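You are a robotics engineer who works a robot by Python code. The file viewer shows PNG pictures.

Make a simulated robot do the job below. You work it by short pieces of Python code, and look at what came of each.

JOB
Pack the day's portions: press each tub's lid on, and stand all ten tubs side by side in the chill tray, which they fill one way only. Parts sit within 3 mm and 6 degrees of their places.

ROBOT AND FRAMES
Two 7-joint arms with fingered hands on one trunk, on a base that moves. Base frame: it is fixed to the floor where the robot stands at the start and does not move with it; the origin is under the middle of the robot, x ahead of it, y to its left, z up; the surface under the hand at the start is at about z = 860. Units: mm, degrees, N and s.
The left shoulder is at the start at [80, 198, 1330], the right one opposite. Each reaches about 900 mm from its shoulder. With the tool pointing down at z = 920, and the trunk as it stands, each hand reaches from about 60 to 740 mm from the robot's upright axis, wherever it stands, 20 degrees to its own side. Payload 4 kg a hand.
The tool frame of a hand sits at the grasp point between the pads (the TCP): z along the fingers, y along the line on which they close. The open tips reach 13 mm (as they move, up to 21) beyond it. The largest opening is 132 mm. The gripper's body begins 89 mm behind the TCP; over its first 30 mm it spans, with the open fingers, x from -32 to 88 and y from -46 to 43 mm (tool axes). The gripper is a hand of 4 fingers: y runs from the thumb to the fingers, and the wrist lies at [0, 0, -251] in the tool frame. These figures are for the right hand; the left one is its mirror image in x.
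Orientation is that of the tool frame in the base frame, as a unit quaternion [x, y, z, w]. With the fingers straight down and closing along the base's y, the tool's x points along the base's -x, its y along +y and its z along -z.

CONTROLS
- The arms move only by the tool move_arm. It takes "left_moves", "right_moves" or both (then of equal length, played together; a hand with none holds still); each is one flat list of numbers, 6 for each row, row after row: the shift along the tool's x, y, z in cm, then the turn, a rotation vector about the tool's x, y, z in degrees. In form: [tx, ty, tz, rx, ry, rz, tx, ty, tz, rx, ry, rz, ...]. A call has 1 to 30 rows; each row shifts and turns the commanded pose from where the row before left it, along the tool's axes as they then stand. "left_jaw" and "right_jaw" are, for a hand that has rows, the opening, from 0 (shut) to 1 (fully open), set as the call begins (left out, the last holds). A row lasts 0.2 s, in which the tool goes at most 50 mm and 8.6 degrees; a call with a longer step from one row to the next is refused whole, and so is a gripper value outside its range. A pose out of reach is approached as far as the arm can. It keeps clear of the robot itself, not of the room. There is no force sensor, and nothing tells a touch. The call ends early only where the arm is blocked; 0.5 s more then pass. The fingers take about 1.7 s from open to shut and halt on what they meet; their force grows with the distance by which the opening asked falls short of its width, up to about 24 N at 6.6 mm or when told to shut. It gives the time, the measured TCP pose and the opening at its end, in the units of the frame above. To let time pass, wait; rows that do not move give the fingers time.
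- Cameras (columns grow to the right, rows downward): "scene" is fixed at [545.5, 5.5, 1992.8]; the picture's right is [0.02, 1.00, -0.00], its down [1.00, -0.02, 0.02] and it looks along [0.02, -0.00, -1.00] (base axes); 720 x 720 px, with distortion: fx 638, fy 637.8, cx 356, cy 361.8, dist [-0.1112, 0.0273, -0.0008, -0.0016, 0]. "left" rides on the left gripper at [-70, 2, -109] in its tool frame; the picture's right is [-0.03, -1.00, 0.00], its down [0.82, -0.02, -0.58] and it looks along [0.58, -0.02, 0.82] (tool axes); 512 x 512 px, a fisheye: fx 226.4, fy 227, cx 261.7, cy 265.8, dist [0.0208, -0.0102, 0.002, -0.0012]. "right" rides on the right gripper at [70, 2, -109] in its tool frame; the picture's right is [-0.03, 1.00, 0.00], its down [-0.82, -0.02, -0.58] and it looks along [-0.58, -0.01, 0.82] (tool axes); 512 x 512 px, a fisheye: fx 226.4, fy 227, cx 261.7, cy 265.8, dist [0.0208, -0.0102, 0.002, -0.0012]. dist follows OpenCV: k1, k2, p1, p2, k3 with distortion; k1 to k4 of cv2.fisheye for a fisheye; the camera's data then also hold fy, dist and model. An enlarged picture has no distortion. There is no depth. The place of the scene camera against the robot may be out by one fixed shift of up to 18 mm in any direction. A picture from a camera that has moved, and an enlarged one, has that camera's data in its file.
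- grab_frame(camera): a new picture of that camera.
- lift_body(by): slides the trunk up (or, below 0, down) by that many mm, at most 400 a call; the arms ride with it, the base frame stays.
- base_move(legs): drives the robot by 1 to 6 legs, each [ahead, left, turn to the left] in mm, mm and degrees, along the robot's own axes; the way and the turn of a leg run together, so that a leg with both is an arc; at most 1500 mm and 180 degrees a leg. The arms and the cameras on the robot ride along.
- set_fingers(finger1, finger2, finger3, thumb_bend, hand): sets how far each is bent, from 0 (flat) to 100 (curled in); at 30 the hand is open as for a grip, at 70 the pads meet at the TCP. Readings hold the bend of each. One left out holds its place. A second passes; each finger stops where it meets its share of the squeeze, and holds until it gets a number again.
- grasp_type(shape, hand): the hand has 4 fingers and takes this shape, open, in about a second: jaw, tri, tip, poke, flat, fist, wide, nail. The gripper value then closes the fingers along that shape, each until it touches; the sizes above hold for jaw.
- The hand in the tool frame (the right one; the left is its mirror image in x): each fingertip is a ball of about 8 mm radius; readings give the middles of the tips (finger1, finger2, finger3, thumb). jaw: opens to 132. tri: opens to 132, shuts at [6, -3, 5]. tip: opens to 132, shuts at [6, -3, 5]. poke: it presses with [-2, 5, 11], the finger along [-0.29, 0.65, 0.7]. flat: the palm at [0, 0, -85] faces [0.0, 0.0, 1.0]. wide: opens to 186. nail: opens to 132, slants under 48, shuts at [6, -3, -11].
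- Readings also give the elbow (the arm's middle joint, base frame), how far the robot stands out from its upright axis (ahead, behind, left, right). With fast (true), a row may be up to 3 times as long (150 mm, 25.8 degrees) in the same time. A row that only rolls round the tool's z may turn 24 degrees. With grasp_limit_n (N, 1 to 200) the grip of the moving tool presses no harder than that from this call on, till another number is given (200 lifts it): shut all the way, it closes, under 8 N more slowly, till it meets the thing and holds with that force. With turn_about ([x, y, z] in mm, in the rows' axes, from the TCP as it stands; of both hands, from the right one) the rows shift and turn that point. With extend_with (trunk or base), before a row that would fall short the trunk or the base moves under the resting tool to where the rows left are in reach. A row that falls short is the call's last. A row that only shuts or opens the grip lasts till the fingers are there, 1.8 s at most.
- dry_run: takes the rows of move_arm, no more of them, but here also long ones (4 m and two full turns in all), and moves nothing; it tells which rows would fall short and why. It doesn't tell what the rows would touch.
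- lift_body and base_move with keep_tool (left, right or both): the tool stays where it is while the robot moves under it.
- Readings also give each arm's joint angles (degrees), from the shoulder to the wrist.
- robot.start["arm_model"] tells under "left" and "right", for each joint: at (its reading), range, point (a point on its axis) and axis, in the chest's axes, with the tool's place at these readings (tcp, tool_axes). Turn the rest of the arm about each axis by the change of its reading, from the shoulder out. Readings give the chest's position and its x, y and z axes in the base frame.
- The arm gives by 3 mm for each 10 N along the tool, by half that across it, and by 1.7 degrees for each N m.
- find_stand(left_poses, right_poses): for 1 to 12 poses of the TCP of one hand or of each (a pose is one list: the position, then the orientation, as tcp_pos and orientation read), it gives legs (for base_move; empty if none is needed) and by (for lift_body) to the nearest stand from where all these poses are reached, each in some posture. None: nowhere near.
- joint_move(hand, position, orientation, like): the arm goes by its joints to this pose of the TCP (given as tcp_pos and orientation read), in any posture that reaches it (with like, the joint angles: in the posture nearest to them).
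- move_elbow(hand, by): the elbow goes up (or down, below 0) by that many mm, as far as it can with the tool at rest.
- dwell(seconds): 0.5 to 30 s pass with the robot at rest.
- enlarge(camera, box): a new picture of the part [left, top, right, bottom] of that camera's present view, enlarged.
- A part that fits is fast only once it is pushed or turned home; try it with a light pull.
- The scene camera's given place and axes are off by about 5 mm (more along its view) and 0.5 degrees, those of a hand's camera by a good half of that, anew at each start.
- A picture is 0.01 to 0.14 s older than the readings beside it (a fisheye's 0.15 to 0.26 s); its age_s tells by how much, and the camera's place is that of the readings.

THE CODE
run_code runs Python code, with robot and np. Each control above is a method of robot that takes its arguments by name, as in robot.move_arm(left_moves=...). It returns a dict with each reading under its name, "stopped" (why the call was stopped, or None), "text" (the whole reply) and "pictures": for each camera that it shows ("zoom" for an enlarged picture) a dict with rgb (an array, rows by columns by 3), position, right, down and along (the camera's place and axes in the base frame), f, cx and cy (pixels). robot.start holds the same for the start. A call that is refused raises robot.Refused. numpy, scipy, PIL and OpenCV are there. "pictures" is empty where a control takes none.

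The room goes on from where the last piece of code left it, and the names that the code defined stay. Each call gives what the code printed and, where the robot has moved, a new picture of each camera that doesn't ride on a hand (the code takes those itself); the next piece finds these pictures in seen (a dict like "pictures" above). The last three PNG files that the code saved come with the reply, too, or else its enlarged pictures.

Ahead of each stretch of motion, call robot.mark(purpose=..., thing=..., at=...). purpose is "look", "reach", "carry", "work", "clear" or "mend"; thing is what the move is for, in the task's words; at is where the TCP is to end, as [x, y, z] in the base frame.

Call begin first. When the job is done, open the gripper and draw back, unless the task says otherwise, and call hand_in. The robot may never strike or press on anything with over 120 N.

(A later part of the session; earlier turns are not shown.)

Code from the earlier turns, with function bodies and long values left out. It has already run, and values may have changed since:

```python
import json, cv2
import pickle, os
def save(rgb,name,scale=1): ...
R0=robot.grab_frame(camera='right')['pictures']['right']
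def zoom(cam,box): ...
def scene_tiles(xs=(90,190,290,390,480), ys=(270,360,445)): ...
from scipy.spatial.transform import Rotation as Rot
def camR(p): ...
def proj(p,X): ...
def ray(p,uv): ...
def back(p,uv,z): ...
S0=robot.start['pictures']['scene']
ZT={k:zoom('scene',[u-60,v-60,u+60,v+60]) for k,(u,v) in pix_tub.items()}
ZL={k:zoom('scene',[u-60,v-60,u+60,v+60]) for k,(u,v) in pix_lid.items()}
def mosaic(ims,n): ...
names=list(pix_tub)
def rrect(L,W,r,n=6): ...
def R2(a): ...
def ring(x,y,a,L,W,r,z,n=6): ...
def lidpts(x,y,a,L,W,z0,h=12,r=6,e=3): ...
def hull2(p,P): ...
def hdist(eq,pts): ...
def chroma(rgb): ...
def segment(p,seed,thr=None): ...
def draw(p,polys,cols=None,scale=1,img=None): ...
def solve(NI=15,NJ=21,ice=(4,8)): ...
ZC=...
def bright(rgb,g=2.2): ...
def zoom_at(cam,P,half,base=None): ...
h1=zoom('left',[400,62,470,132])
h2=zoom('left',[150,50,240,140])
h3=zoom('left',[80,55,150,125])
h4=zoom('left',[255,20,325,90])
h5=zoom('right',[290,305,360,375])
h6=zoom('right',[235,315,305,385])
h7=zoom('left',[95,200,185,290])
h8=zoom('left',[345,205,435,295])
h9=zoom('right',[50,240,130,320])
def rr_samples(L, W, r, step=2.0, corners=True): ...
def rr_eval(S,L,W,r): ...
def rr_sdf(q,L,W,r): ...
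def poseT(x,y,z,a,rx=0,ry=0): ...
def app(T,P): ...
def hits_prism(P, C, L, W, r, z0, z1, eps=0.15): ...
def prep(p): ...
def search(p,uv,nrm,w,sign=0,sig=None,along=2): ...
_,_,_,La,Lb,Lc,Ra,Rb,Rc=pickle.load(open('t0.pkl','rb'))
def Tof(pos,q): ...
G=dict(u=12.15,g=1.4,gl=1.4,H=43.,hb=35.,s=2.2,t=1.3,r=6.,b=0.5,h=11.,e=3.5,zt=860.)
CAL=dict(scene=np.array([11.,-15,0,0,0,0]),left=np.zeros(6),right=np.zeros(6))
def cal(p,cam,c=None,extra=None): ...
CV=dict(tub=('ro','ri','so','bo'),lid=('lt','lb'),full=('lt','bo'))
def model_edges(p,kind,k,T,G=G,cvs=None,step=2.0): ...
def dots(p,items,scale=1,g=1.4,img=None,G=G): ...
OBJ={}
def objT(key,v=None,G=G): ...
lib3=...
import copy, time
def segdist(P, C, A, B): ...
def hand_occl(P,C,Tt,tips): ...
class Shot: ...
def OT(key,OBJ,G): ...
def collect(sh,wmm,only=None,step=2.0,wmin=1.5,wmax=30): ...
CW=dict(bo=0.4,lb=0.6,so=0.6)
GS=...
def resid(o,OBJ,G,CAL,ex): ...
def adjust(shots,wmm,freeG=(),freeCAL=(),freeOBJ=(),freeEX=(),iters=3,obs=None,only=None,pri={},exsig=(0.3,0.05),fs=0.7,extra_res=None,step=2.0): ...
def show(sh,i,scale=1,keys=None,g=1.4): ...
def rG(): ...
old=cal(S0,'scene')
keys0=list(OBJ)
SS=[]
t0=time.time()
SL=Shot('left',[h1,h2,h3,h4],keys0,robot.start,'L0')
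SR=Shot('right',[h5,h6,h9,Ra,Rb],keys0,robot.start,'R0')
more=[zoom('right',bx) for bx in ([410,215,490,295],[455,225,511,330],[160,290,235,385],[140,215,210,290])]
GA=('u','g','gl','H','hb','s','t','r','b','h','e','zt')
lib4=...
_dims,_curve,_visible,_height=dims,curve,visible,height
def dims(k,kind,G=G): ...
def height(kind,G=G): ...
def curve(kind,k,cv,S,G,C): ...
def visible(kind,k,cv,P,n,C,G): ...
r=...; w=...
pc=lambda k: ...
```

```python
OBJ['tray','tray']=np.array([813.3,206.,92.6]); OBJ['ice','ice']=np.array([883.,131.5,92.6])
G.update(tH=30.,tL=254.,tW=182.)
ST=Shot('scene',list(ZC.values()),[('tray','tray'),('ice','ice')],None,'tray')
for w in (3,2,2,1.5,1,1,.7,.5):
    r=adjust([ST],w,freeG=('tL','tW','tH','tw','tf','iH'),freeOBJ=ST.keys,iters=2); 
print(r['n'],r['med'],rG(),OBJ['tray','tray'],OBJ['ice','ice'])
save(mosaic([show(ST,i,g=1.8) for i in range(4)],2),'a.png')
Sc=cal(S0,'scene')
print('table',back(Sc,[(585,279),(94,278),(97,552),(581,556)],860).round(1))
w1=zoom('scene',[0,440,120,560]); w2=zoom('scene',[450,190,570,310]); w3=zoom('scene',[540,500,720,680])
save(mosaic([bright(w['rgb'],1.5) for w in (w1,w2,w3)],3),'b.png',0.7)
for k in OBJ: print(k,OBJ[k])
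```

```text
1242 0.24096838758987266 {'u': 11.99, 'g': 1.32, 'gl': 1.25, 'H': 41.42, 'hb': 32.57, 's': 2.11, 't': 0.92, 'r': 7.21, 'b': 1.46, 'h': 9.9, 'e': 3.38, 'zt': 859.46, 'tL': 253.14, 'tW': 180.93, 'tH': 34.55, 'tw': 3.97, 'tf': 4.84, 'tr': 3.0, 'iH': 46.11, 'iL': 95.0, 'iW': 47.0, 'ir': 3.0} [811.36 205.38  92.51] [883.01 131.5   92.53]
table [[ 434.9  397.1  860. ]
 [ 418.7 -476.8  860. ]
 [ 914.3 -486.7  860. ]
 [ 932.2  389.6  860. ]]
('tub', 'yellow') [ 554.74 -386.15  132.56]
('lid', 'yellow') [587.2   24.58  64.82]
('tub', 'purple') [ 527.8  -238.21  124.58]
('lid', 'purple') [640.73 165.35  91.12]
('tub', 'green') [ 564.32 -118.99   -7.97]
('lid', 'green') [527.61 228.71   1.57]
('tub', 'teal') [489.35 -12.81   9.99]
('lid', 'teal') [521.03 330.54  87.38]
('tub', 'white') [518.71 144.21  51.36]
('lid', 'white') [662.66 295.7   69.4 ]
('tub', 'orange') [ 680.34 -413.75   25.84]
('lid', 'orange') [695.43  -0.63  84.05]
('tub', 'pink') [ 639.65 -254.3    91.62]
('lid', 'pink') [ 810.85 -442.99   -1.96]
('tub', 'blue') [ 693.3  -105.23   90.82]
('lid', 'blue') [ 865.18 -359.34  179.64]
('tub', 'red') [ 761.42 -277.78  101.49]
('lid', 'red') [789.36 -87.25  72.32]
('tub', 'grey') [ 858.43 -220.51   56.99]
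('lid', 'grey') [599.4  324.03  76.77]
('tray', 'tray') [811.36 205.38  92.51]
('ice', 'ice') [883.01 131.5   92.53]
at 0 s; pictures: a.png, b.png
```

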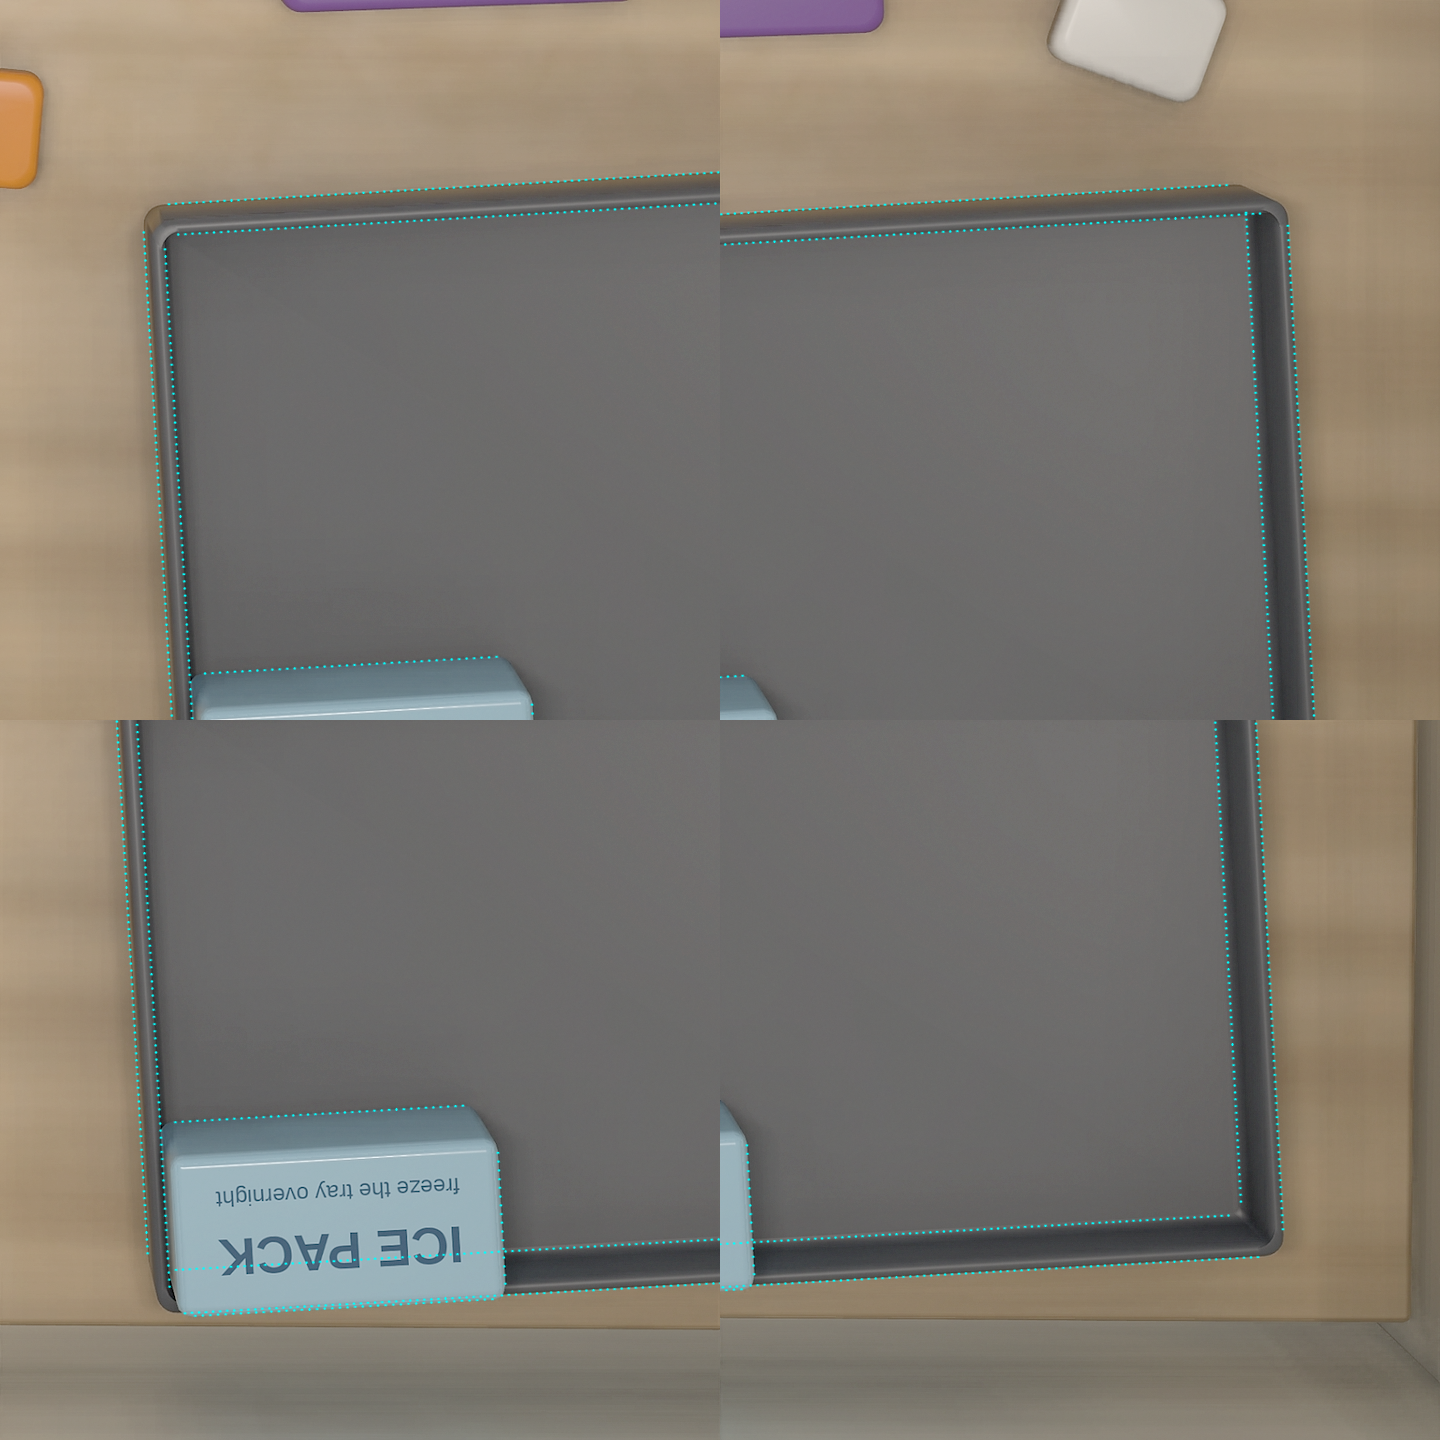

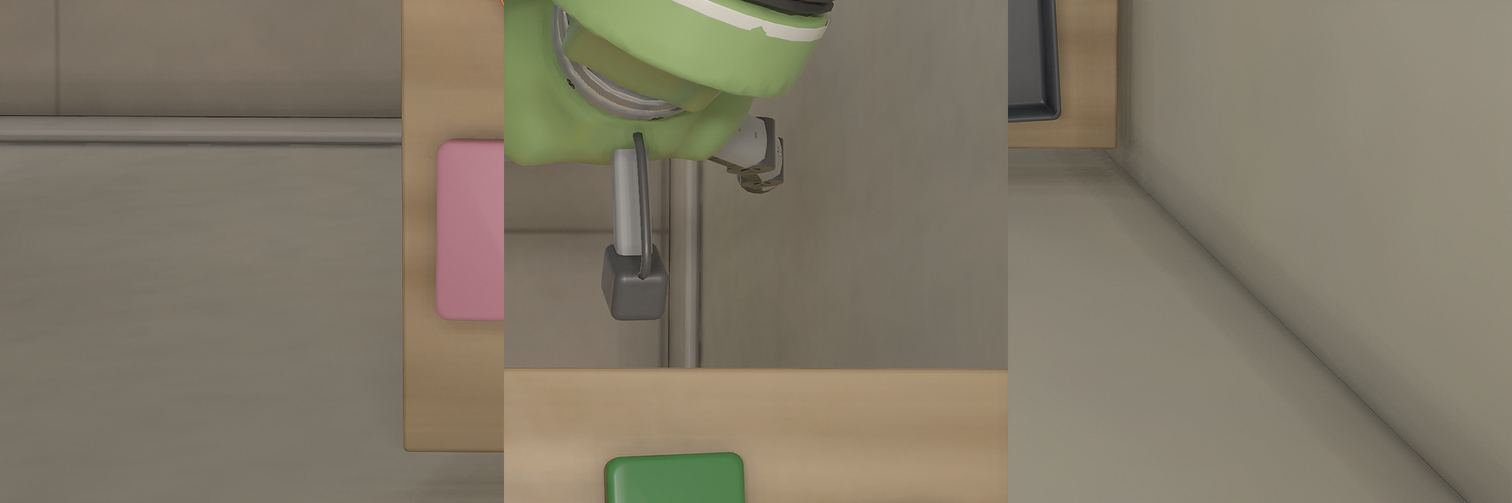

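```python
print('front skirting',back(cal(w1,'scene'),[(20,166),(560,169)],0).round(0),'top',back(cal(w1,'scene'),[(20,203),(560,205)],80).round(0))
print('left skirting',back(cal(w2,'scene'),[(235,300),(233,510)],0).round(0),'top',back(cal(w2,'scene'),[(282,300),(280,510)],80).round(0))
Rc0=cal(R0,'right')
print('legs',back(Rc0,[(192,148),(355,149)],0).round(0))
print('base front',back(Rc0,[(280,91)],0).round(0), back(Rc0,[(280,85)],200).round(0))
print('column front (scene)',[back(Sc,[(360,125)],z).round(0) for z in (200,300)])
AM=robot.start['arm_model']
def fk(hand,q,full=False):
    m=AM[hand]; T=np.eye(4); pts=[];axs=[]
    for i in range(7):
        ax=np.array(m['axis'][i]); ax=ax/np.linalg.norm(ax); pt=np.array(m['point'][i])
        pts.append(app(T,pt)); axs.append(T[:3,:3]@ax)
        R=Rot.from_rotvec(ax*np.radians(q[i]-m['at'][i])).as_matrix(); E=np.eye(4); E[:3,:3]=R; E[:3,3]=pt-R@pt
        T=T@E
    T0=np.eye(4); T0[:3,:3]=Rot.from_matrix(np.array(m['tool_axes']).T).as_matrix(); T0[:3,3]=m['tcp']
    return (T@T0,np.array(pts),np.array(axs)) if full else T@T0
print(fk('left',AM['left']['at']))
def down(yaw):
    """tool pointing down; yaw 0 = start orientation"""
    return Rot.from_euler('z',yaw,degrees=True)*Rot.from_quat([0,1,0,0])
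def pose(x,y,z,yaw): return [x,y,z]+list(down(yaw).as_quat())
for hand,P in (('left',[pose(860,200,910,180),pose(521,330,875,180),pose(760,-280,910,180)]),('right',[pose(865,-360,875,0),pose(860,200,910,0),pose(490,-12,910,0)])):
    r=robot.find_stand(**{hand+'_poses':P}); print(hand,r['text'])
```

```text
front skirting [[  912. -1172.    -0.]
 [  918.  -862.    -0.]] top [[  918. -1125.    80.]
 [  923.  -828.    80.]]
left skirting [[215. 404.   0.]
 [327. 401.   0.]] top [[230. 411.  80.]
 [337. 409.  80.]]
legs [[ 462. -434.    0.]
 [ 474.  350.    0.]]
base front [[216. -16.   0.]] [[221. -31. 200.]]
column front (scene) [array([[-77.,   5., 200.]]), array([[-41.,   5., 300.]])]
[[  -1.    -0.     0.   350.5]
 [  -0.     1.    -0.   162.5]
 [  -0.    -0.    -1.  -342. ]
 [   0.     0.     0.     1. ]]
left legs: [[300.0, -150.0, 0.0], [0.0, 0.0, -15.0]]
by: 0.0
right legs: [[375.0, 0.0, 0.0], [0.0, 0.0, 30.0]]
by: 0.0
at 0 s; pictures: scene
```

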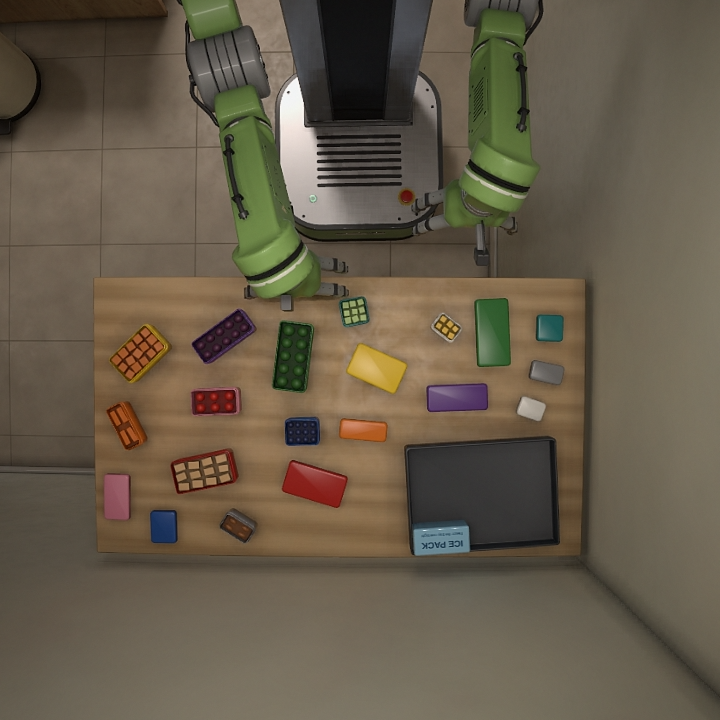

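```python
def Tdown(x,y,z,yaw): return Tof([x,y,z],down(yaw).as_quat())
def ik(hand,T,q0,it=60,pull=None):
    lo,hi=np.array(AM[hand]['range']).T; q=np.array(q0,float)
    for _ in range(it):
        Tc,pts,axs=fk(hand,q,True)
        e=np.r_[T[:3,3]-Tc[:3,3],200*Rot.from_matrix(T[:3,:3]@Tc[:3,:3].T).as_rotvec()]
        if np.linalg.norm(e)<.05: break
        J=np.r_[np.cross(axs,Tc[:3,3]-pts).T,200*axs.T]
        act=np.ones(7,bool)
        for _ in range(3):
            Ja=J*act; dq=np.degrees(Ja.T@np.linalg.solve(Ja@Ja.T+25*np.eye(6),e))
            bad=((q<=lo+1e-6)&(dq<0))|((q>=hi-1e-6)&(dq>0))
            if not (bad&act).any(): break
            act&=~bad
        dq*=min(1,15/np.abs(dq).max()); q=np.clip(q+dq,lo,hi)
    return q,np.linalg.norm(e)
for dz in (-90,-130,-170,-210,-250,-290):
    ok=[]
    q=np.array(AM['right']['at']); out=[]
    for rs in (range(360,680,10),range(360,40,-10)):
        q=np.array(AM['right']['at'])
        for r_ in rs:
            q,e=ik('right',Tdown(78+r_,-198,dz-251,0),q)
            if e<.5: ok.append(r_); last=q.copy()
        out.append(last.round(0))
    print(dz,min(ok),max(ok),out)
T,pts,axs=fk('right',out[1],True); print(pts)
```

```text
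-90 250 640 [array([  0.,  76.,  -5.,  19., 144., 110.,  54.]), array([  0., -64.,  94.,  88., 106., 164.,  16.])]
-130 90 630 [array([  0.,  68.,   1.,  21., 145., 109.,  55.]), array([  0., -65.,  38., 145., 110., 159.,  20.])]
-170 70 620 [array([  0.,  63.,   1.,  22., 147., 104.,  57.]), array([  0., -66.,  26., 146., 130., 135.,  39.])]
-210 50 610 [array([  0.,  63.,  -3.,  21., 150.,  97.,  60.]), array([  0., -66.,  16., 145., 140., 118.,  50.])]
-250 50 590 [array([  0.,  54.,   1.,  25., 151.,  97.,  61.]), array([  0., -66.,  18., 137., 146., 108.,  55.])]
-290 50 570 [array([  0.,  49.,   1.,  27., 152.,  93.,  62.]), array([  0., -66.,  21., 127., 150.,  99.,  59.])]
[[  78.2  -197.8   100.3 ]
 [  78.42 -197.72    0.2 ]
 [ -74.91 -197.71  -68.3 ]
 [-167.99 -197.76 -212.56]
 [ -76.23 -197.74 -261.71]
 [ 129.26 -197.65 -290.34]
 [ 128.89 -197.22 -360.34]]
at 0 s; pictures: none, as the robot has not moved
```

```python
def in_tool(p,cam,st):
    p=cal(p,cam); Ti=np.linalg.inv(Tof(st[cam+'_tcp_pos'],st[cam+'_orientation'])); q=dict(p)
    q['position']=app(Ti,p['position'])
    for k in('right','down','along'): q[k]=Ti[:3,:3]@p[k]
    return q
def backx(p,uv,x):
    d=ray(p,uv); o=p['position']; return o+d*((x-o[0])/d[:,0])[:,None]
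q7=in_tool(h7,'left',robot.start); q8=in_tool(h8,'left',robot.start)
print(q7['position'])
for x in (-26,-28): print(x,backx(q7,[(215,198),(139,353)],x),backx(q8,[(270,198)],x))
print(backx(q7,[(328,440)],9),backx(q8,[(152,432)],9))
def circ(p,c,r):
    d=c-p['position']; D=np.linalg.norm(d); d/=D; a=np.cross(d,[1,0,0.]); a/=np.linalg.norm(a); b=np.cross(d,a)
    t=np.linspace(0,2*np.pi,40); return c-d*r*r/D+r*np.sqrt(1-r*r/D/D)*(np.outer(np.cos(t),a)+np.outer(np.sin(t),b))
save(mosaic([draw(q,[circ(q,np.array([x,sg*74.,5]),8) for x in(-18,18)],img=bright(q['rgb'],1.6)) for q,sg in((q7,1),(q8,-1))],2),'a.png',1.4)
# gaps between things
def outline(key,n=5):
    v=OBJ[key]; L,W=dims(key[1],key[0]); S=rr_samples(L,W,7,2); c,nn=rr_eval(S,L,W,7)
    return (c+7*nn)@R2(v[2]).T+v[:2]
def dist_to(key,P):
    v=OBJ[key]; L,W=dims(key[1],key[0]); e=8 if key[0]=='tray' else 0
    return rr_sdf((np.atleast_2d(P)[:,:2]-v[:2])@R2(v[2]),L+e,W+e,7)
for key in keys0:
    v=OBJ[key]; L,W=dims(key[1],key[0])
    tips=np.array([[sx*18,sy*(W/2+8)] for sx in(-1,1) for sy in(-1,1)])@R2(v[2]).T+v[:2]
    ds=sorted((round(float(dist_to(k2,tips).min()-8),1),k2) for k2 in OBJ if k2!=key)
    print(key,ds[:3])
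```

```text
[ -70.1     1.79 -109.03]
-26 [[-26.    69.11 -16.87]
 [-26.    58.69 -47.11]] [[-26.   -71.12 -15.69]]
-28 [[-28.    66.06 -21.05]
 [-28.    56.11 -49.91]] [[-28.   -67.81 -19.93]]
[[  9.    66.68 -17.29]] [[  9.   -68.1  -18.04]]
('tub', 'yellow') [(52.8, ('tub', 'orange')), (53.7, ('tub', 'purple')), (64.9, ('tub', 'pink'))]
('lid', 'yellow') [(31.8, ('tub', 'teal')), (43.7, ('lid', 'orange')), (66.5, ('tub', 'white'))]
('tub', 'purple') [(44.0, ('tub', 'pink')), (51.4, ('tub', 'green')), (62.4, ('tub', 'yellow'))]
('lid', 'purple') [(23.0, ('lid', 'green')), (38.0, ('tray', 'tray')), (57.9, ('tub', 'white'))]
('tub', 'green') [(30.8, ('tub', 'purple')), (48.2, ('lid', 'yellow')), (53.9, ('tub', 'teal'))]
('lid', 'green') [(14.3, ('tub', 'white')), (32.6, ('lid', 'teal')), (40.0, ('lid', 'grey'))]
('tub', 'teal') [(34.2, ('tub', 'green')), (38.3, ('lid', 'yellow')), (89.9, ('tub', 'white'))]
('lid', 'teal') [(18.3, ('lid', 'grey')), (44.4, ('lid', 'green')), (84.4, ('lid', 'white'))]
('tub', 'white') [(16.8, ('lid', 'green')), (56.8, ('lid', 'yellow')), (60.1, ('lid', 'purple'))]
('lid', 'white') [(11.7, ('tray', 'tray')), (15.7, ('lid', 'grey')), (47.7, ('lid', 'purple'))]
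('tub', 'orange') [(39.7, ('tub', 'yellow')), (54.4, ('lid', 'pink')), (69.2, ('tub', 'red'))]
('lid', 'orange') [(41.4, ('lid', 'yellow')), (47.3, ('tub', 'blue')), (48.8, ('tray', 'tray'))]
('tub', 'pink') [(26.8, ('tub', 'purple')), (44.9, ('tub', 'red')), (74.0, ('tub', 'green'))]
('lid', 'pink') [(23.9, ('lid', 'blue')), (63.3, ('tub', 'orange')), (75.8, ('tub', 'red'))]
('tub', 'blue') [(14.2, ('lid', 'red')), (30.3, ('tub', 'green')), (40.6, ('lid', 'orange'))]
('lid', 'blue') [(22.3, ('lid', 'pink')), (40.6, ('tub', 'red')), (68.4, ('tub', 'grey'))]
('tub', 'red') [(32.3, ('tub', 'grey')), (49.9, ('tub', 'pink')), (53.7, ('lid', 'blue'))]
('lid', 'red') [(23.9, ('tub', 'blue')), (46.5, ('lid', 'orange')), (76.0, ('tub', 'grey'))]
('tub', 'grey') [(38.5, ('tub', 'red')), (58.5, ('lid', 'red')), (78.6, ('lid', 'blue'))]
('lid', 'grey') [(16.4, ('lid', 'white')), (19.0, ('lid', 'teal')), (45.0, ('lid', 'green'))]
at 0 s; pictures: a.png
```

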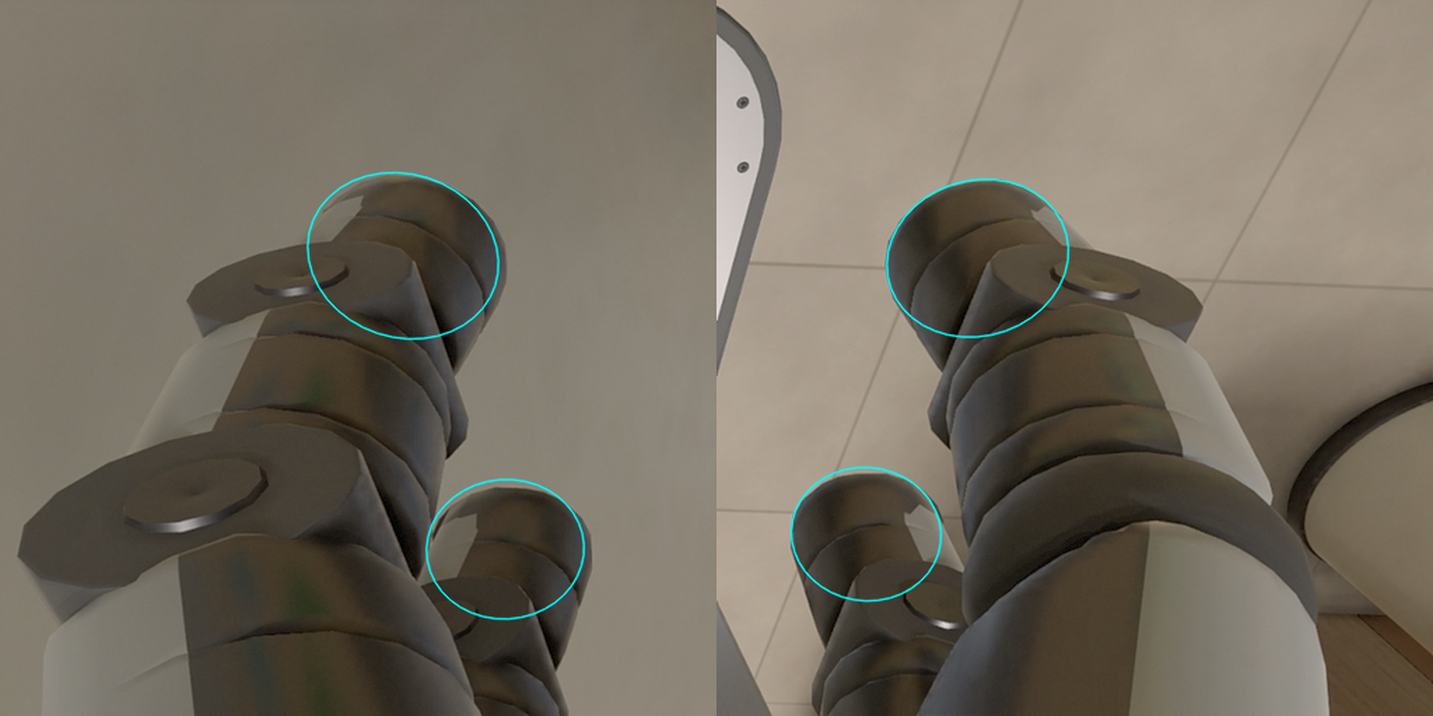

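```python
pickle.dump((G,CAL,OBJ),open('map0.pkl','wb'))
OBJ0=copy.deepcopy(OBJ)
robot.mark(purpose='reach',thing='red lid',at=[747,-163,986])
st=robot.base_move(legs=[[300,-60,0]])
print(st['text'])
```

```text
time_s: 2.8
left_tcp_pos: [657.7, 101.9, 986.7]
left_orientation: [0.0, 1.0, 0.0, -0.002]
left_gripper_width: 131.8
left_shape: jaw
left_bend: [30.0, 30.0, 30.0, 30.0]
left_fingertips: [[-17.7, 74.3, 5.7], [18.6, 73.9, 4.5], [18.1, -73.5, 4.7], [-18.4, -74.0, 4.5]]
left_joint angles: [-7.2, -58.1, 95.2, 80.5, 107.4, 162.3, -155.4]
left_elbow: [368.6, 136.6, 1128.9]
right_tcp_pos: [750.7, -162.7, 986.6]
right_orientation: [0.0, 1.0, 0.0, -0.001]
right_gripper_width: 131.8
right_shape: jaw
right_bend: [30.0, 30.0, 30.0, 30.0]
right_fingertips: [[17.6, 73.8, 5.1], [-17.6, 73.3, 5.2], [-17.6, -73.5, 4.7], [18.2, -73.7, 4.5]]
right_joint angles: [-14.5, -25.2, 86.0, 57.2, 105.7, 164.0, 30.3]
right_elbow: [466.7, -235.7, 1128.9]
trunk travel left (down, up): [-739.0, 101.0]
robot x, y, heading: [301.5, -59.8, 0.1]
stands out: [510.0, 275.0, 275.0, 281.0]
chest position: [304.8, -60.2, 1329.9]
chest axes: [[1.0, 0.0001, -0.0024], [-0.0001, 1.0, 0.0001], [0.0024, -0.0001, 1.0]]
at 3 s; pictures: scene
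```

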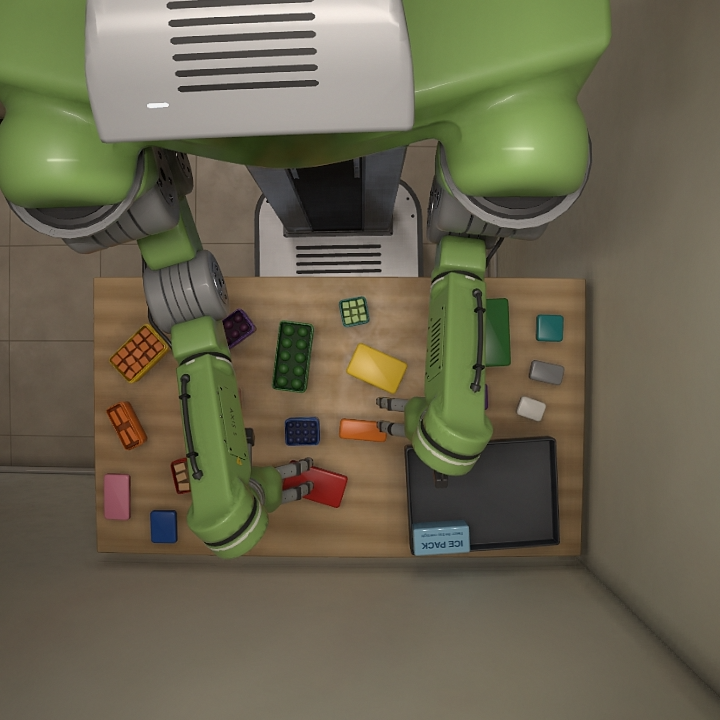

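```python
lib5=r'''
def corners3(key):
    T=OT(key,OBJ,G); L,W=dims(key[1],key[0]); h=G['tH'] if key[0]=='tray' else height(key[0])
    return app(T,np.array([[sx*L/2,sy*W/2,z] for sx in(-1,1) for sy in(-1,1) for z in(0,h)]))
def frame(cam): return robot.grab_frame(camera=cam)['pictures'][cam]
def zoom_pts(cam,base,P,pad=4,minw=60,lim=1.25):
    """enlargement that covers the world points P (those in view)"""
    n=base['rgb'].shape[0]; pc=cal(base,cam); uv=proj(pc,P)
    if cam!='scene':
        d=P-pc['position']; th=np.arccos((d@pc['along'])/np.linalg.norm(d,axis=1))
        uv=uv[th<lim]
        if len(uv)<2: return None
        uv=np.clip(uv,[25,15],[490,400])
    lo=uv.min(0)-pad; hi=uv.max(0)+pad; c=(lo+hi)/2; hw=max((hi-lo).max(),minw)/2
    bx=np.clip(np.r_[c-hw,c+hw],0,n).round()
    return zoom(cam,bx)
def shoot(cam,st,targets,name='',pts=None,fmin=330):
    base=frame(cam); pics=[]
    for P in [corners3(k) for k in targets]+(pts or []):
        z=zoom_pts(cam,base,P,minw=120 if cam=='scene' else 85)
        if z is not None and z['f']>fmin: pics.append(z)
    s=Shot(cam,pics,list(OBJ),st,name); s.base=base
    return s
'''
exec(lib5)
st=robot.grab_frame(camera='right'); print([k for k in st.keys()])
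```

```text
['stopped', 'text', 'taken', 'pictures']
at 3 s; pictures: none, as the robot has not moved
```

```python
ST_=dict(robot.start); ST_.pop('pictures')
ST_.update({'left_tcp_pos':[657.7,101.9,986.7],'left_orientation':[0,1,0,-0.002],'right_tcp_pos':[750.7,-162.7,986.6],'right_orientation':[0,1,0,-0.001],
 'left_joint angles':[-7.2,-58.1,95.2,80.5,107.4,162.3,-155.4],'right_joint angles':[-14.5,-25.2,86.0,57.2,105.7,164.0,30.3],'chest position':[304.8,-60.2,1329.9],'chest axes':[[1.0,0.0001,-0.0024],[-0.0001,1.0,0.0001],[0.0024,-0.0001,1.0]]})
st=ST_
SL1=shoot('left',st,[('lid','yellow'),('lid','orange'),('lid','purple'),('lid','green'),('tub','white'),('tub','teal'),('lid','white'),('lid','grey'),('lid','teal'),('tub','green'),('tub','blue'),('lid','red')],'L1',pts=[np.array([[715,80,860],[715,80,895],[760,80,895],[720,160,895.]]),np.array([[715,330,860],[715,330,895],[760,330,895],[715,260,895.]])])
SR1=shoot('right',st,[('lid','red'),('lid','orange'),('tub','blue'),('tub','grey'),('tub','red'),('tub','pink'),('lid','blue'),('lid','pink'),('tub','orange'),('tub','green'),('ice','ice')],'R1',pts=[np.array([[715,80,860],[715,80,895],[820,80,895],[720,160,895.]])])
print(len(SL1.pics),len(SR1.pics))
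save(mosaic([show(SL1,i) for i in range(len(SL1.pics))][:12],4),'a.png',0.75)
save(mosaic([show(SR1,i) for i in range(len(SR1.pics))][:12],4),'b.png',0.75)
```

```text
13 9
at 3 s; pictures: a.png, b.png
```

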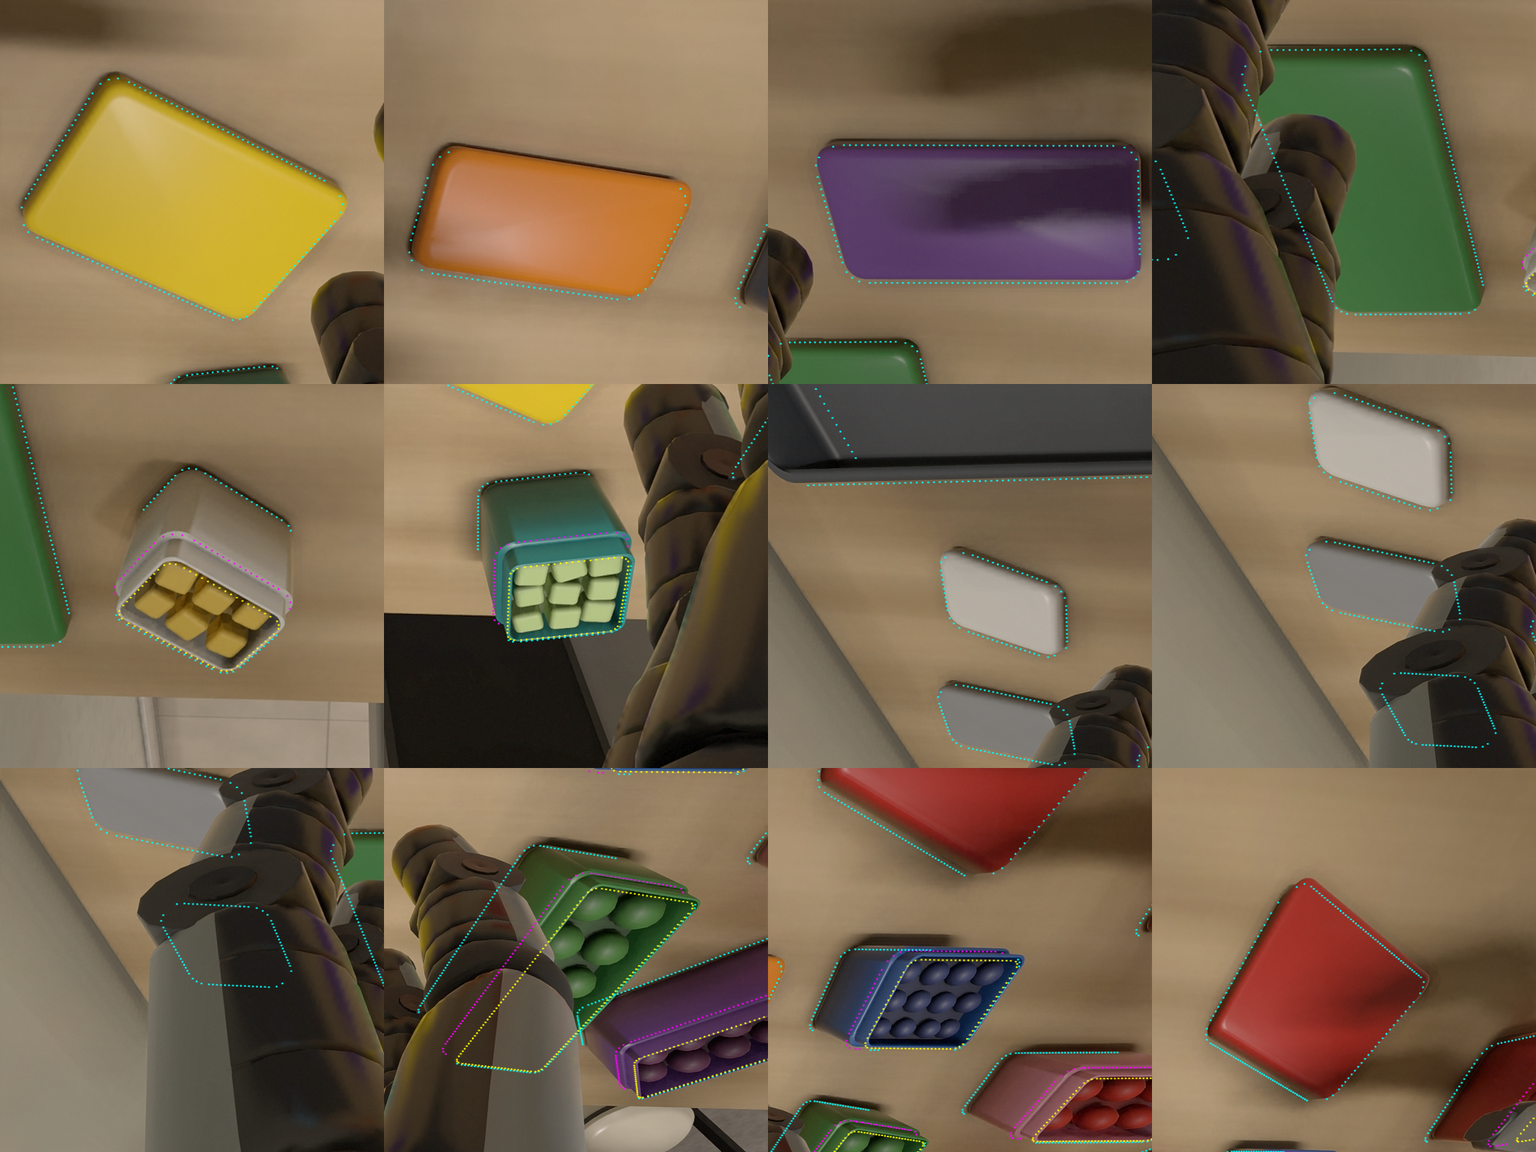

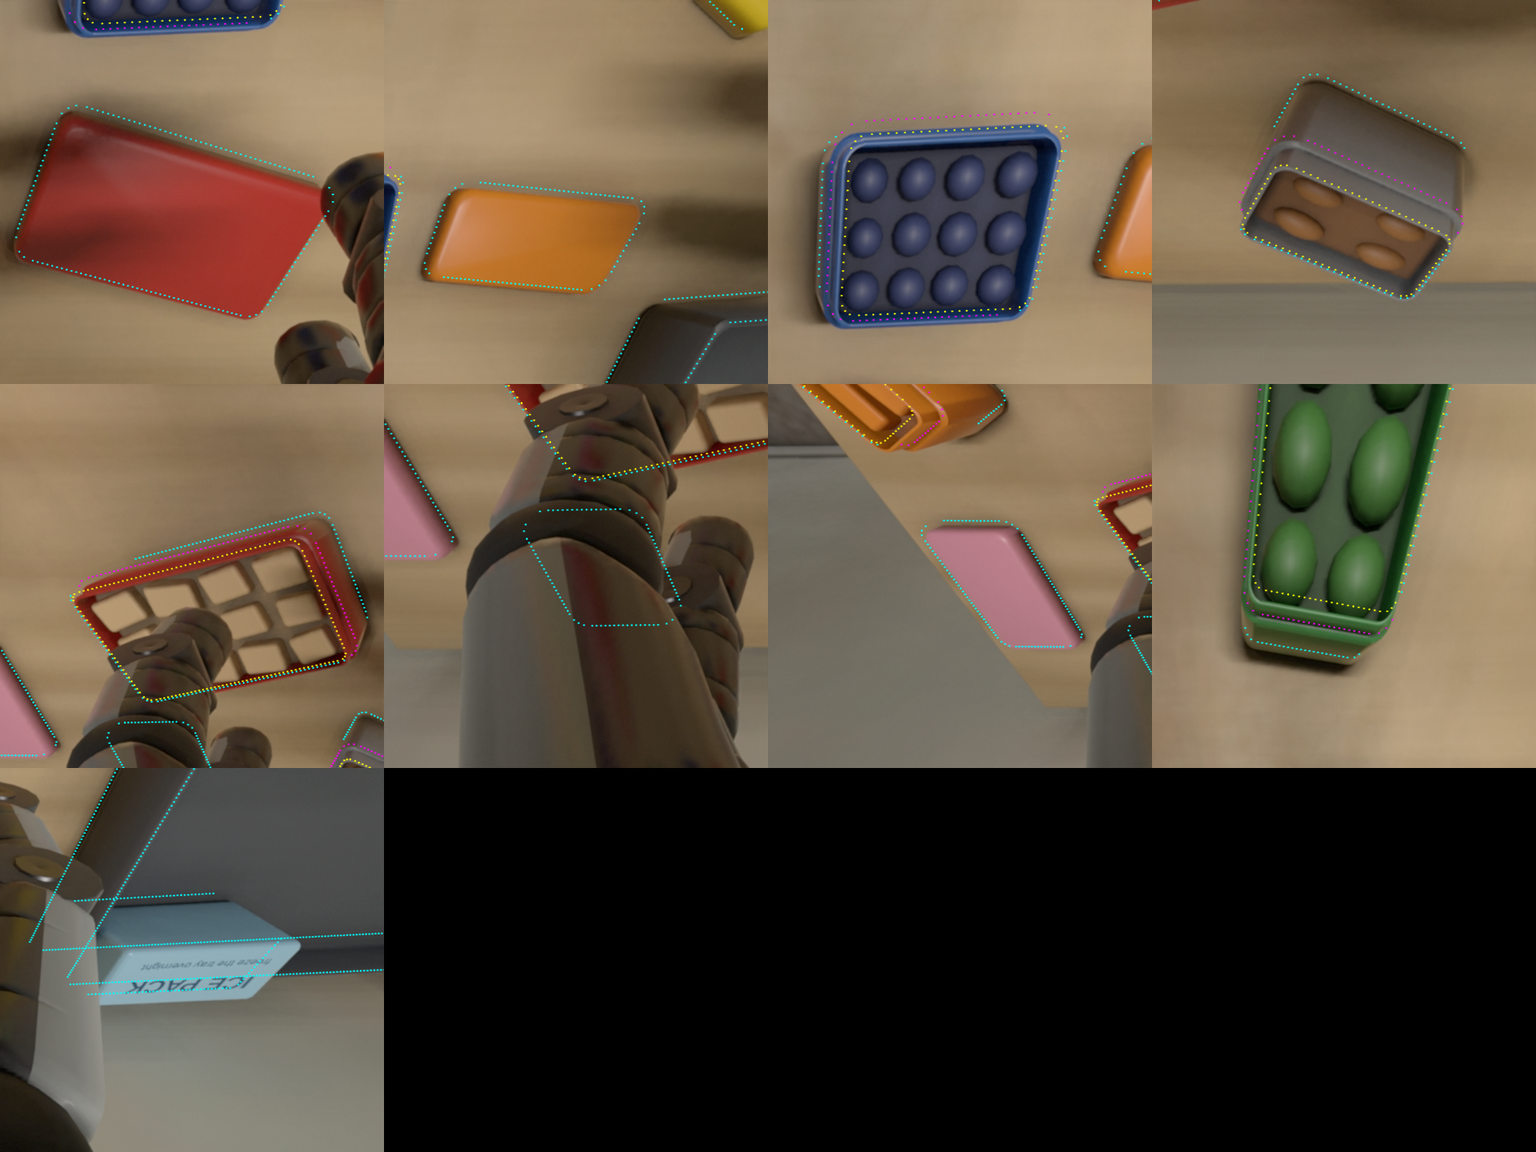

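```python
_visible2=visible
def visible(kind,k,cv,P,n,C,G):
    v=_visible2(kind,k,cv,P,n,C,G)
    if kind=='tray' and cv in('tf','tb'):
        # hidden behind the opposite wall?
        d=C-P; t=(G['tH']-P[:,2])/d[:,2]; q=P[:,:2]+t[:,None]*d[:,:2]
        if cv=='tf': v=v&(rr_sdf(q,G['tL'],G['tW'],3)<-1)
    return v
for s in (SL,SR): s.keys=list(OBJ)
for s in (SL1,SR1):
    for w in (4,3,2,1.2,.8):
        r=adjust([s],w,freeEX=[s],exsig=(4,.3),iters=2,only=keys0)
    print(s.name,r['n'],r['med'],s.extra)
```

```text
L1 1833 0.504665367456408 [-1.83  0.41 -0.19  0.09 -0.08  0.02]
R1 1421 0.6099194977543665 [-3.29  0.66  0.73  0.02 -0.23 -0.1 ]
at 3 s; pictures: none, as the robot has not moved
```

```python
ALL=SS+[ST,SL,SR,SL1,SR1]
GT=('tL','tW','tH','tw','tf','iH','iL','iW')
def startshift():  # the two start views may share a shift (odometry); else only reading noise
    return np.r_[(SL.extra-SR.extra)[:3]/0.5,SL.extra[2]/.4,SL1.extra[:3]/.4,SR1.extra[:3]/.4]
t0=time.time()
for w in (1.0,.8,.6,.5):
    r=adjust(ALL,w,freeG=GA+GT,freeCAL=CAL,freeOBJ=list(OBJ),freeEX=[SL,SR,SL1,SR1],exsig=(3,.08),iters=2,extra_res=startshift,step=3)
    print(w,r['n'],round(r['med'],2),time.time()-t0)
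print(rG()); print(CAL); print([s.extra for s in (SL,SR,SL1,SR1)])
print({k:round(v,2) for k,v in r['sd'].items() if k[0] in 'GC'})
for k in OBJ: print(k,OBJ[k],(OBJ[k]-OBJ0[k]))
save(mosaic([show(SL1,i) for i in (0,4,6,12)]+[show(SR1,i) for i in (0,1,2,3,8)],3),'a.png')
```

```text
1.0 7951 0.43 4.6042211055755615
0.8 7883 0.4 9.086815357208252
0.6 7826 0.37 13.614136457443237
0.5 7658 0.35 19.294607162475586
{'u': 12.02, 'g': 1.23, 'gl': 1.07, 'H': 41.49, 'hb': 32.55, 's': 2.16, 't': 0.91, 'r': 7.26, 'b': 1.33, 'h': 10.1, 'e': 3.75, 'zt': 858.45, 'tL': 253.93, 'tW': 181.44, 'tH': 35.42, 'tw': 3.9, 'tf': 5.3, 'tr': 3.0, 'iH': 45.88, 'iL': 95.0, 'iW': 47.42, 'ir': 3.0}
{'scene': array([ 11.6 , -13.98, -11.82,  -0.37,  -0.05,   0.28]), 'left': array([-1.6 , -0.88,  0.33,  0.29,  0.07,  0.09]), 'right': array([-1.22,  0.13, -1.56, -0.19,  0.02,  0.09])}
[array([ 0.97, -0.35, -0.15, -0.04,  0.01, -0.02]), array([ 1.42, -0.4 , -0.6 , -0.  ,  0.06,  0.04]), array([ 0.28,  0.04, -0.17,  0.03, -0.04,  0.02]), array([-0.34, -0.01,  0.35,  0.01, -0.08, -0.04])]
{('G', 'u', 0): np.float64(0.05), ('G', 'g', 0): np.float64(0.09), ('G', 'gl', 0): np.float64(0.1), ('G', 'H', 0): np.float64(0.23), ('G', 'hb', 0): np.float64(0.24), ('G', 's', 0): np.float64(0.05), ('G', 't', 0): np.float64(0.04), ('G', 'r', 0): np.float64(0.1), ('G', 'b', 0): np.float64(0.09), ('G', 'h', 0): np.float64(0.31), ('G', 'e', 0): np.float64(0.54), ('G', 'zt', 0): np.float64(1.72), ('G', 'tL', 0): np.float64(1.14), ('G', 'tW', 0): np.float64(0.82), ('G', 'tH', 0): np.float64(0.3), ('G', 'tw', 0): np.float64(0.08), ('G', 'tf', 0): np.float64(0.37), ('G', 'iH', 0): np.float64(0.55), ('G', 'iL', 0): np.float64(2.0), ('G', 'iW', 0): np.float64(0.31), ('C', 'scene', 0): np.float64(1.53), ('C', 'scene', 1): np.float64(1.41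), ('C', 'scene', 2): np.float64(4.18), ('C', 'scene', 3): np.float64(0.06), ('C', 'scene', 4): np.float64(0.07), ('C', 'scene', 5): np.float64(0.15), ('C', 'left', 0): np.float64(1.51), ('C', 'left', 1): np.float64(1.41), ('C', 'left', 2): np.float64(1.39), ('C', 'left', 3): np.float64(0.07), ('C', 'left', 4): np.float64(0.1), ('C', 'left', 5): np.float64(0.13), ('C', 'right', 0): np.float64(1.51), ('C', 'right', 1): np.float64(1.41), ('C', 'right', 2): np.float64(1.39), ('C', 'right', 3): np.float64(0.07), ('C', 'right', 4): np.float64(0.1), ('C', 'right', 5): np.float64(0.13)}
('tub', 'yellow') [ 556.67 -388.1   132.56] [ 1.92 -1.96  0.  ]
('lid', 'yellow') [589.15  24.22  64.84] [ 1.94 -0.36  0.02]
('tub', 'purple') [ 529.52 -239.41  124.6 ] [ 1.72 -1.2   0.02]
('lid', 'purple') [642.88 165.45  91.09] [ 2.15  0.1  -0.03]
('tub', 'green') [ 566.16 -119.81   -7.98] [ 1.84 -0.82 -0.01]
('lid', 'green') [529.43 229.07   1.61] [1.83 0.36 0.04]
('tub', 'teal') [490.97 -13.25  10.03] [ 1.62 -0.44  0.04]
('lid', 'teal') [522.76 331.25  87.4 ] [1.73 0.71 0.02]
('tub', 'white') [520.41 144.29  51.43] [1.7  0.08 0.07]
('lid', 'white') [664.87 296.33  69.37] [ 2.21  0.62 -0.03]
('tub', 'orange') [ 682.72 -415.76   25.89] [ 2.38 -2.02  0.05]
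('lid', 'orange') [697.88  -1.02  84.06] [ 2.46 -0.39  0.01]
('tub', 'pink') [ 641.9  -255.69   91.63] [ 2.24 -1.39  0.01]
('lid', 'pink') [ 813.82 -445.12   -1.99] [ 2.96 -2.13 -0.03]
('tub', 'blue') [ 695.73 -105.92   90.8 ] [ 2.43 -0.68 -0.02]
('lid', 'blue') [ 868.3  -361.12  179.63] [ 3.12 -1.78 -0.  ]
('tub', 'red') [ 764.19 -279.29  101.52] [ 2.77 -1.51  0.03]
('lid', 'red') [792.13 -87.91  72.29] [ 2.78 -0.66 -0.03]
('tub', 'grey') [ 861.52 -221.78   57.02] [ 3.08 -1.27  0.03]
('lid', 'grey') [601.49 324.71  76.83] [2.09 0.68 0.05]
('tray', 'tray') [813.97 205.59  92.53] [2.61 0.22 0.02]
('ice', 'ice') [886.04 131.86  92.54] [3.04 0.36 0.01]
at 3 s; pictures: a.png
```

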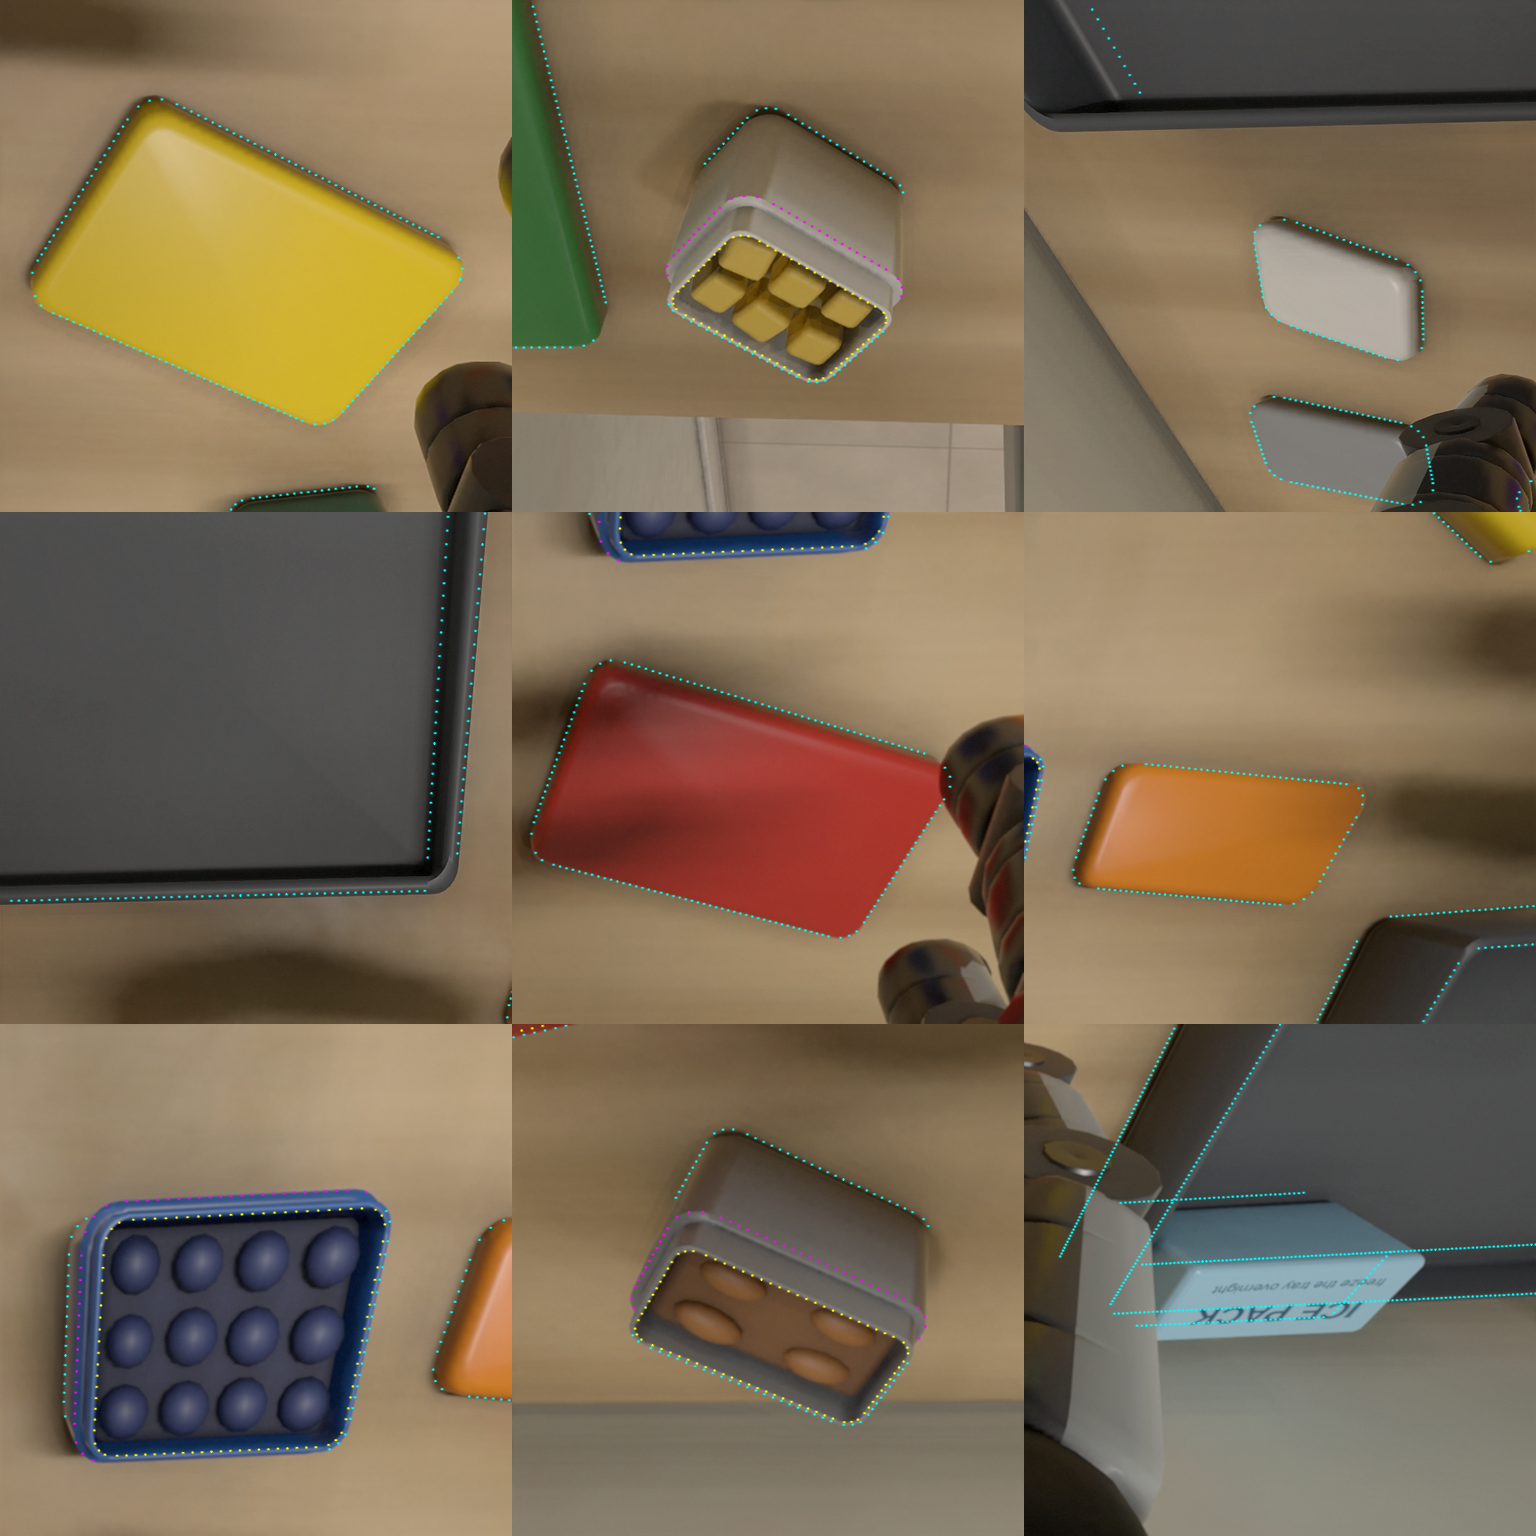

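```python
e1=SL1.pics[6]; e2=SL1.pics[12]; e3=SR1.pics[8]; e4=SR1.pics[1]
e5=zoom('right',[375,300,465,390])
save(mosaic([cv2.resize(bright(e['rgb'],2.0),None,fx=1.5,fy=1.5,interpolation=cv2.INTER_CUBIC) for e in (e1,e2,e5,e4)],2),'a.png')
def tri(obs):
    A=np.zeros((3,3)); b=np.zeros(3)
    for p,uv in obs:
        d=ray(p,uv)[0]; M=np.eye(3)-np.outer(d,d); A+=M; b+=M@p['position']
    return np.linalg.solve(A,b)
print(tri([(cal(e3,'right',extra=SR1.extra),(399,232)),(cal(ZC['fr'],'scene'),(497,424))]))
print(tri([(cal(e3,'right',extra=SR1.extra),(338,305)),(cal(ZC['fr'],'scene'),(504,575))]))
print(tri([(cal(e3,'right',extra=SR1.extra),(310,179)),(cal(ZC['fr'],'scene'),(472,386))]))
```

```text
[858.86 176.46 913.2 ]
[901.56 177.62 916.25]
[858.02 175.   877.09]
at 3 s; pictures: a.png
```

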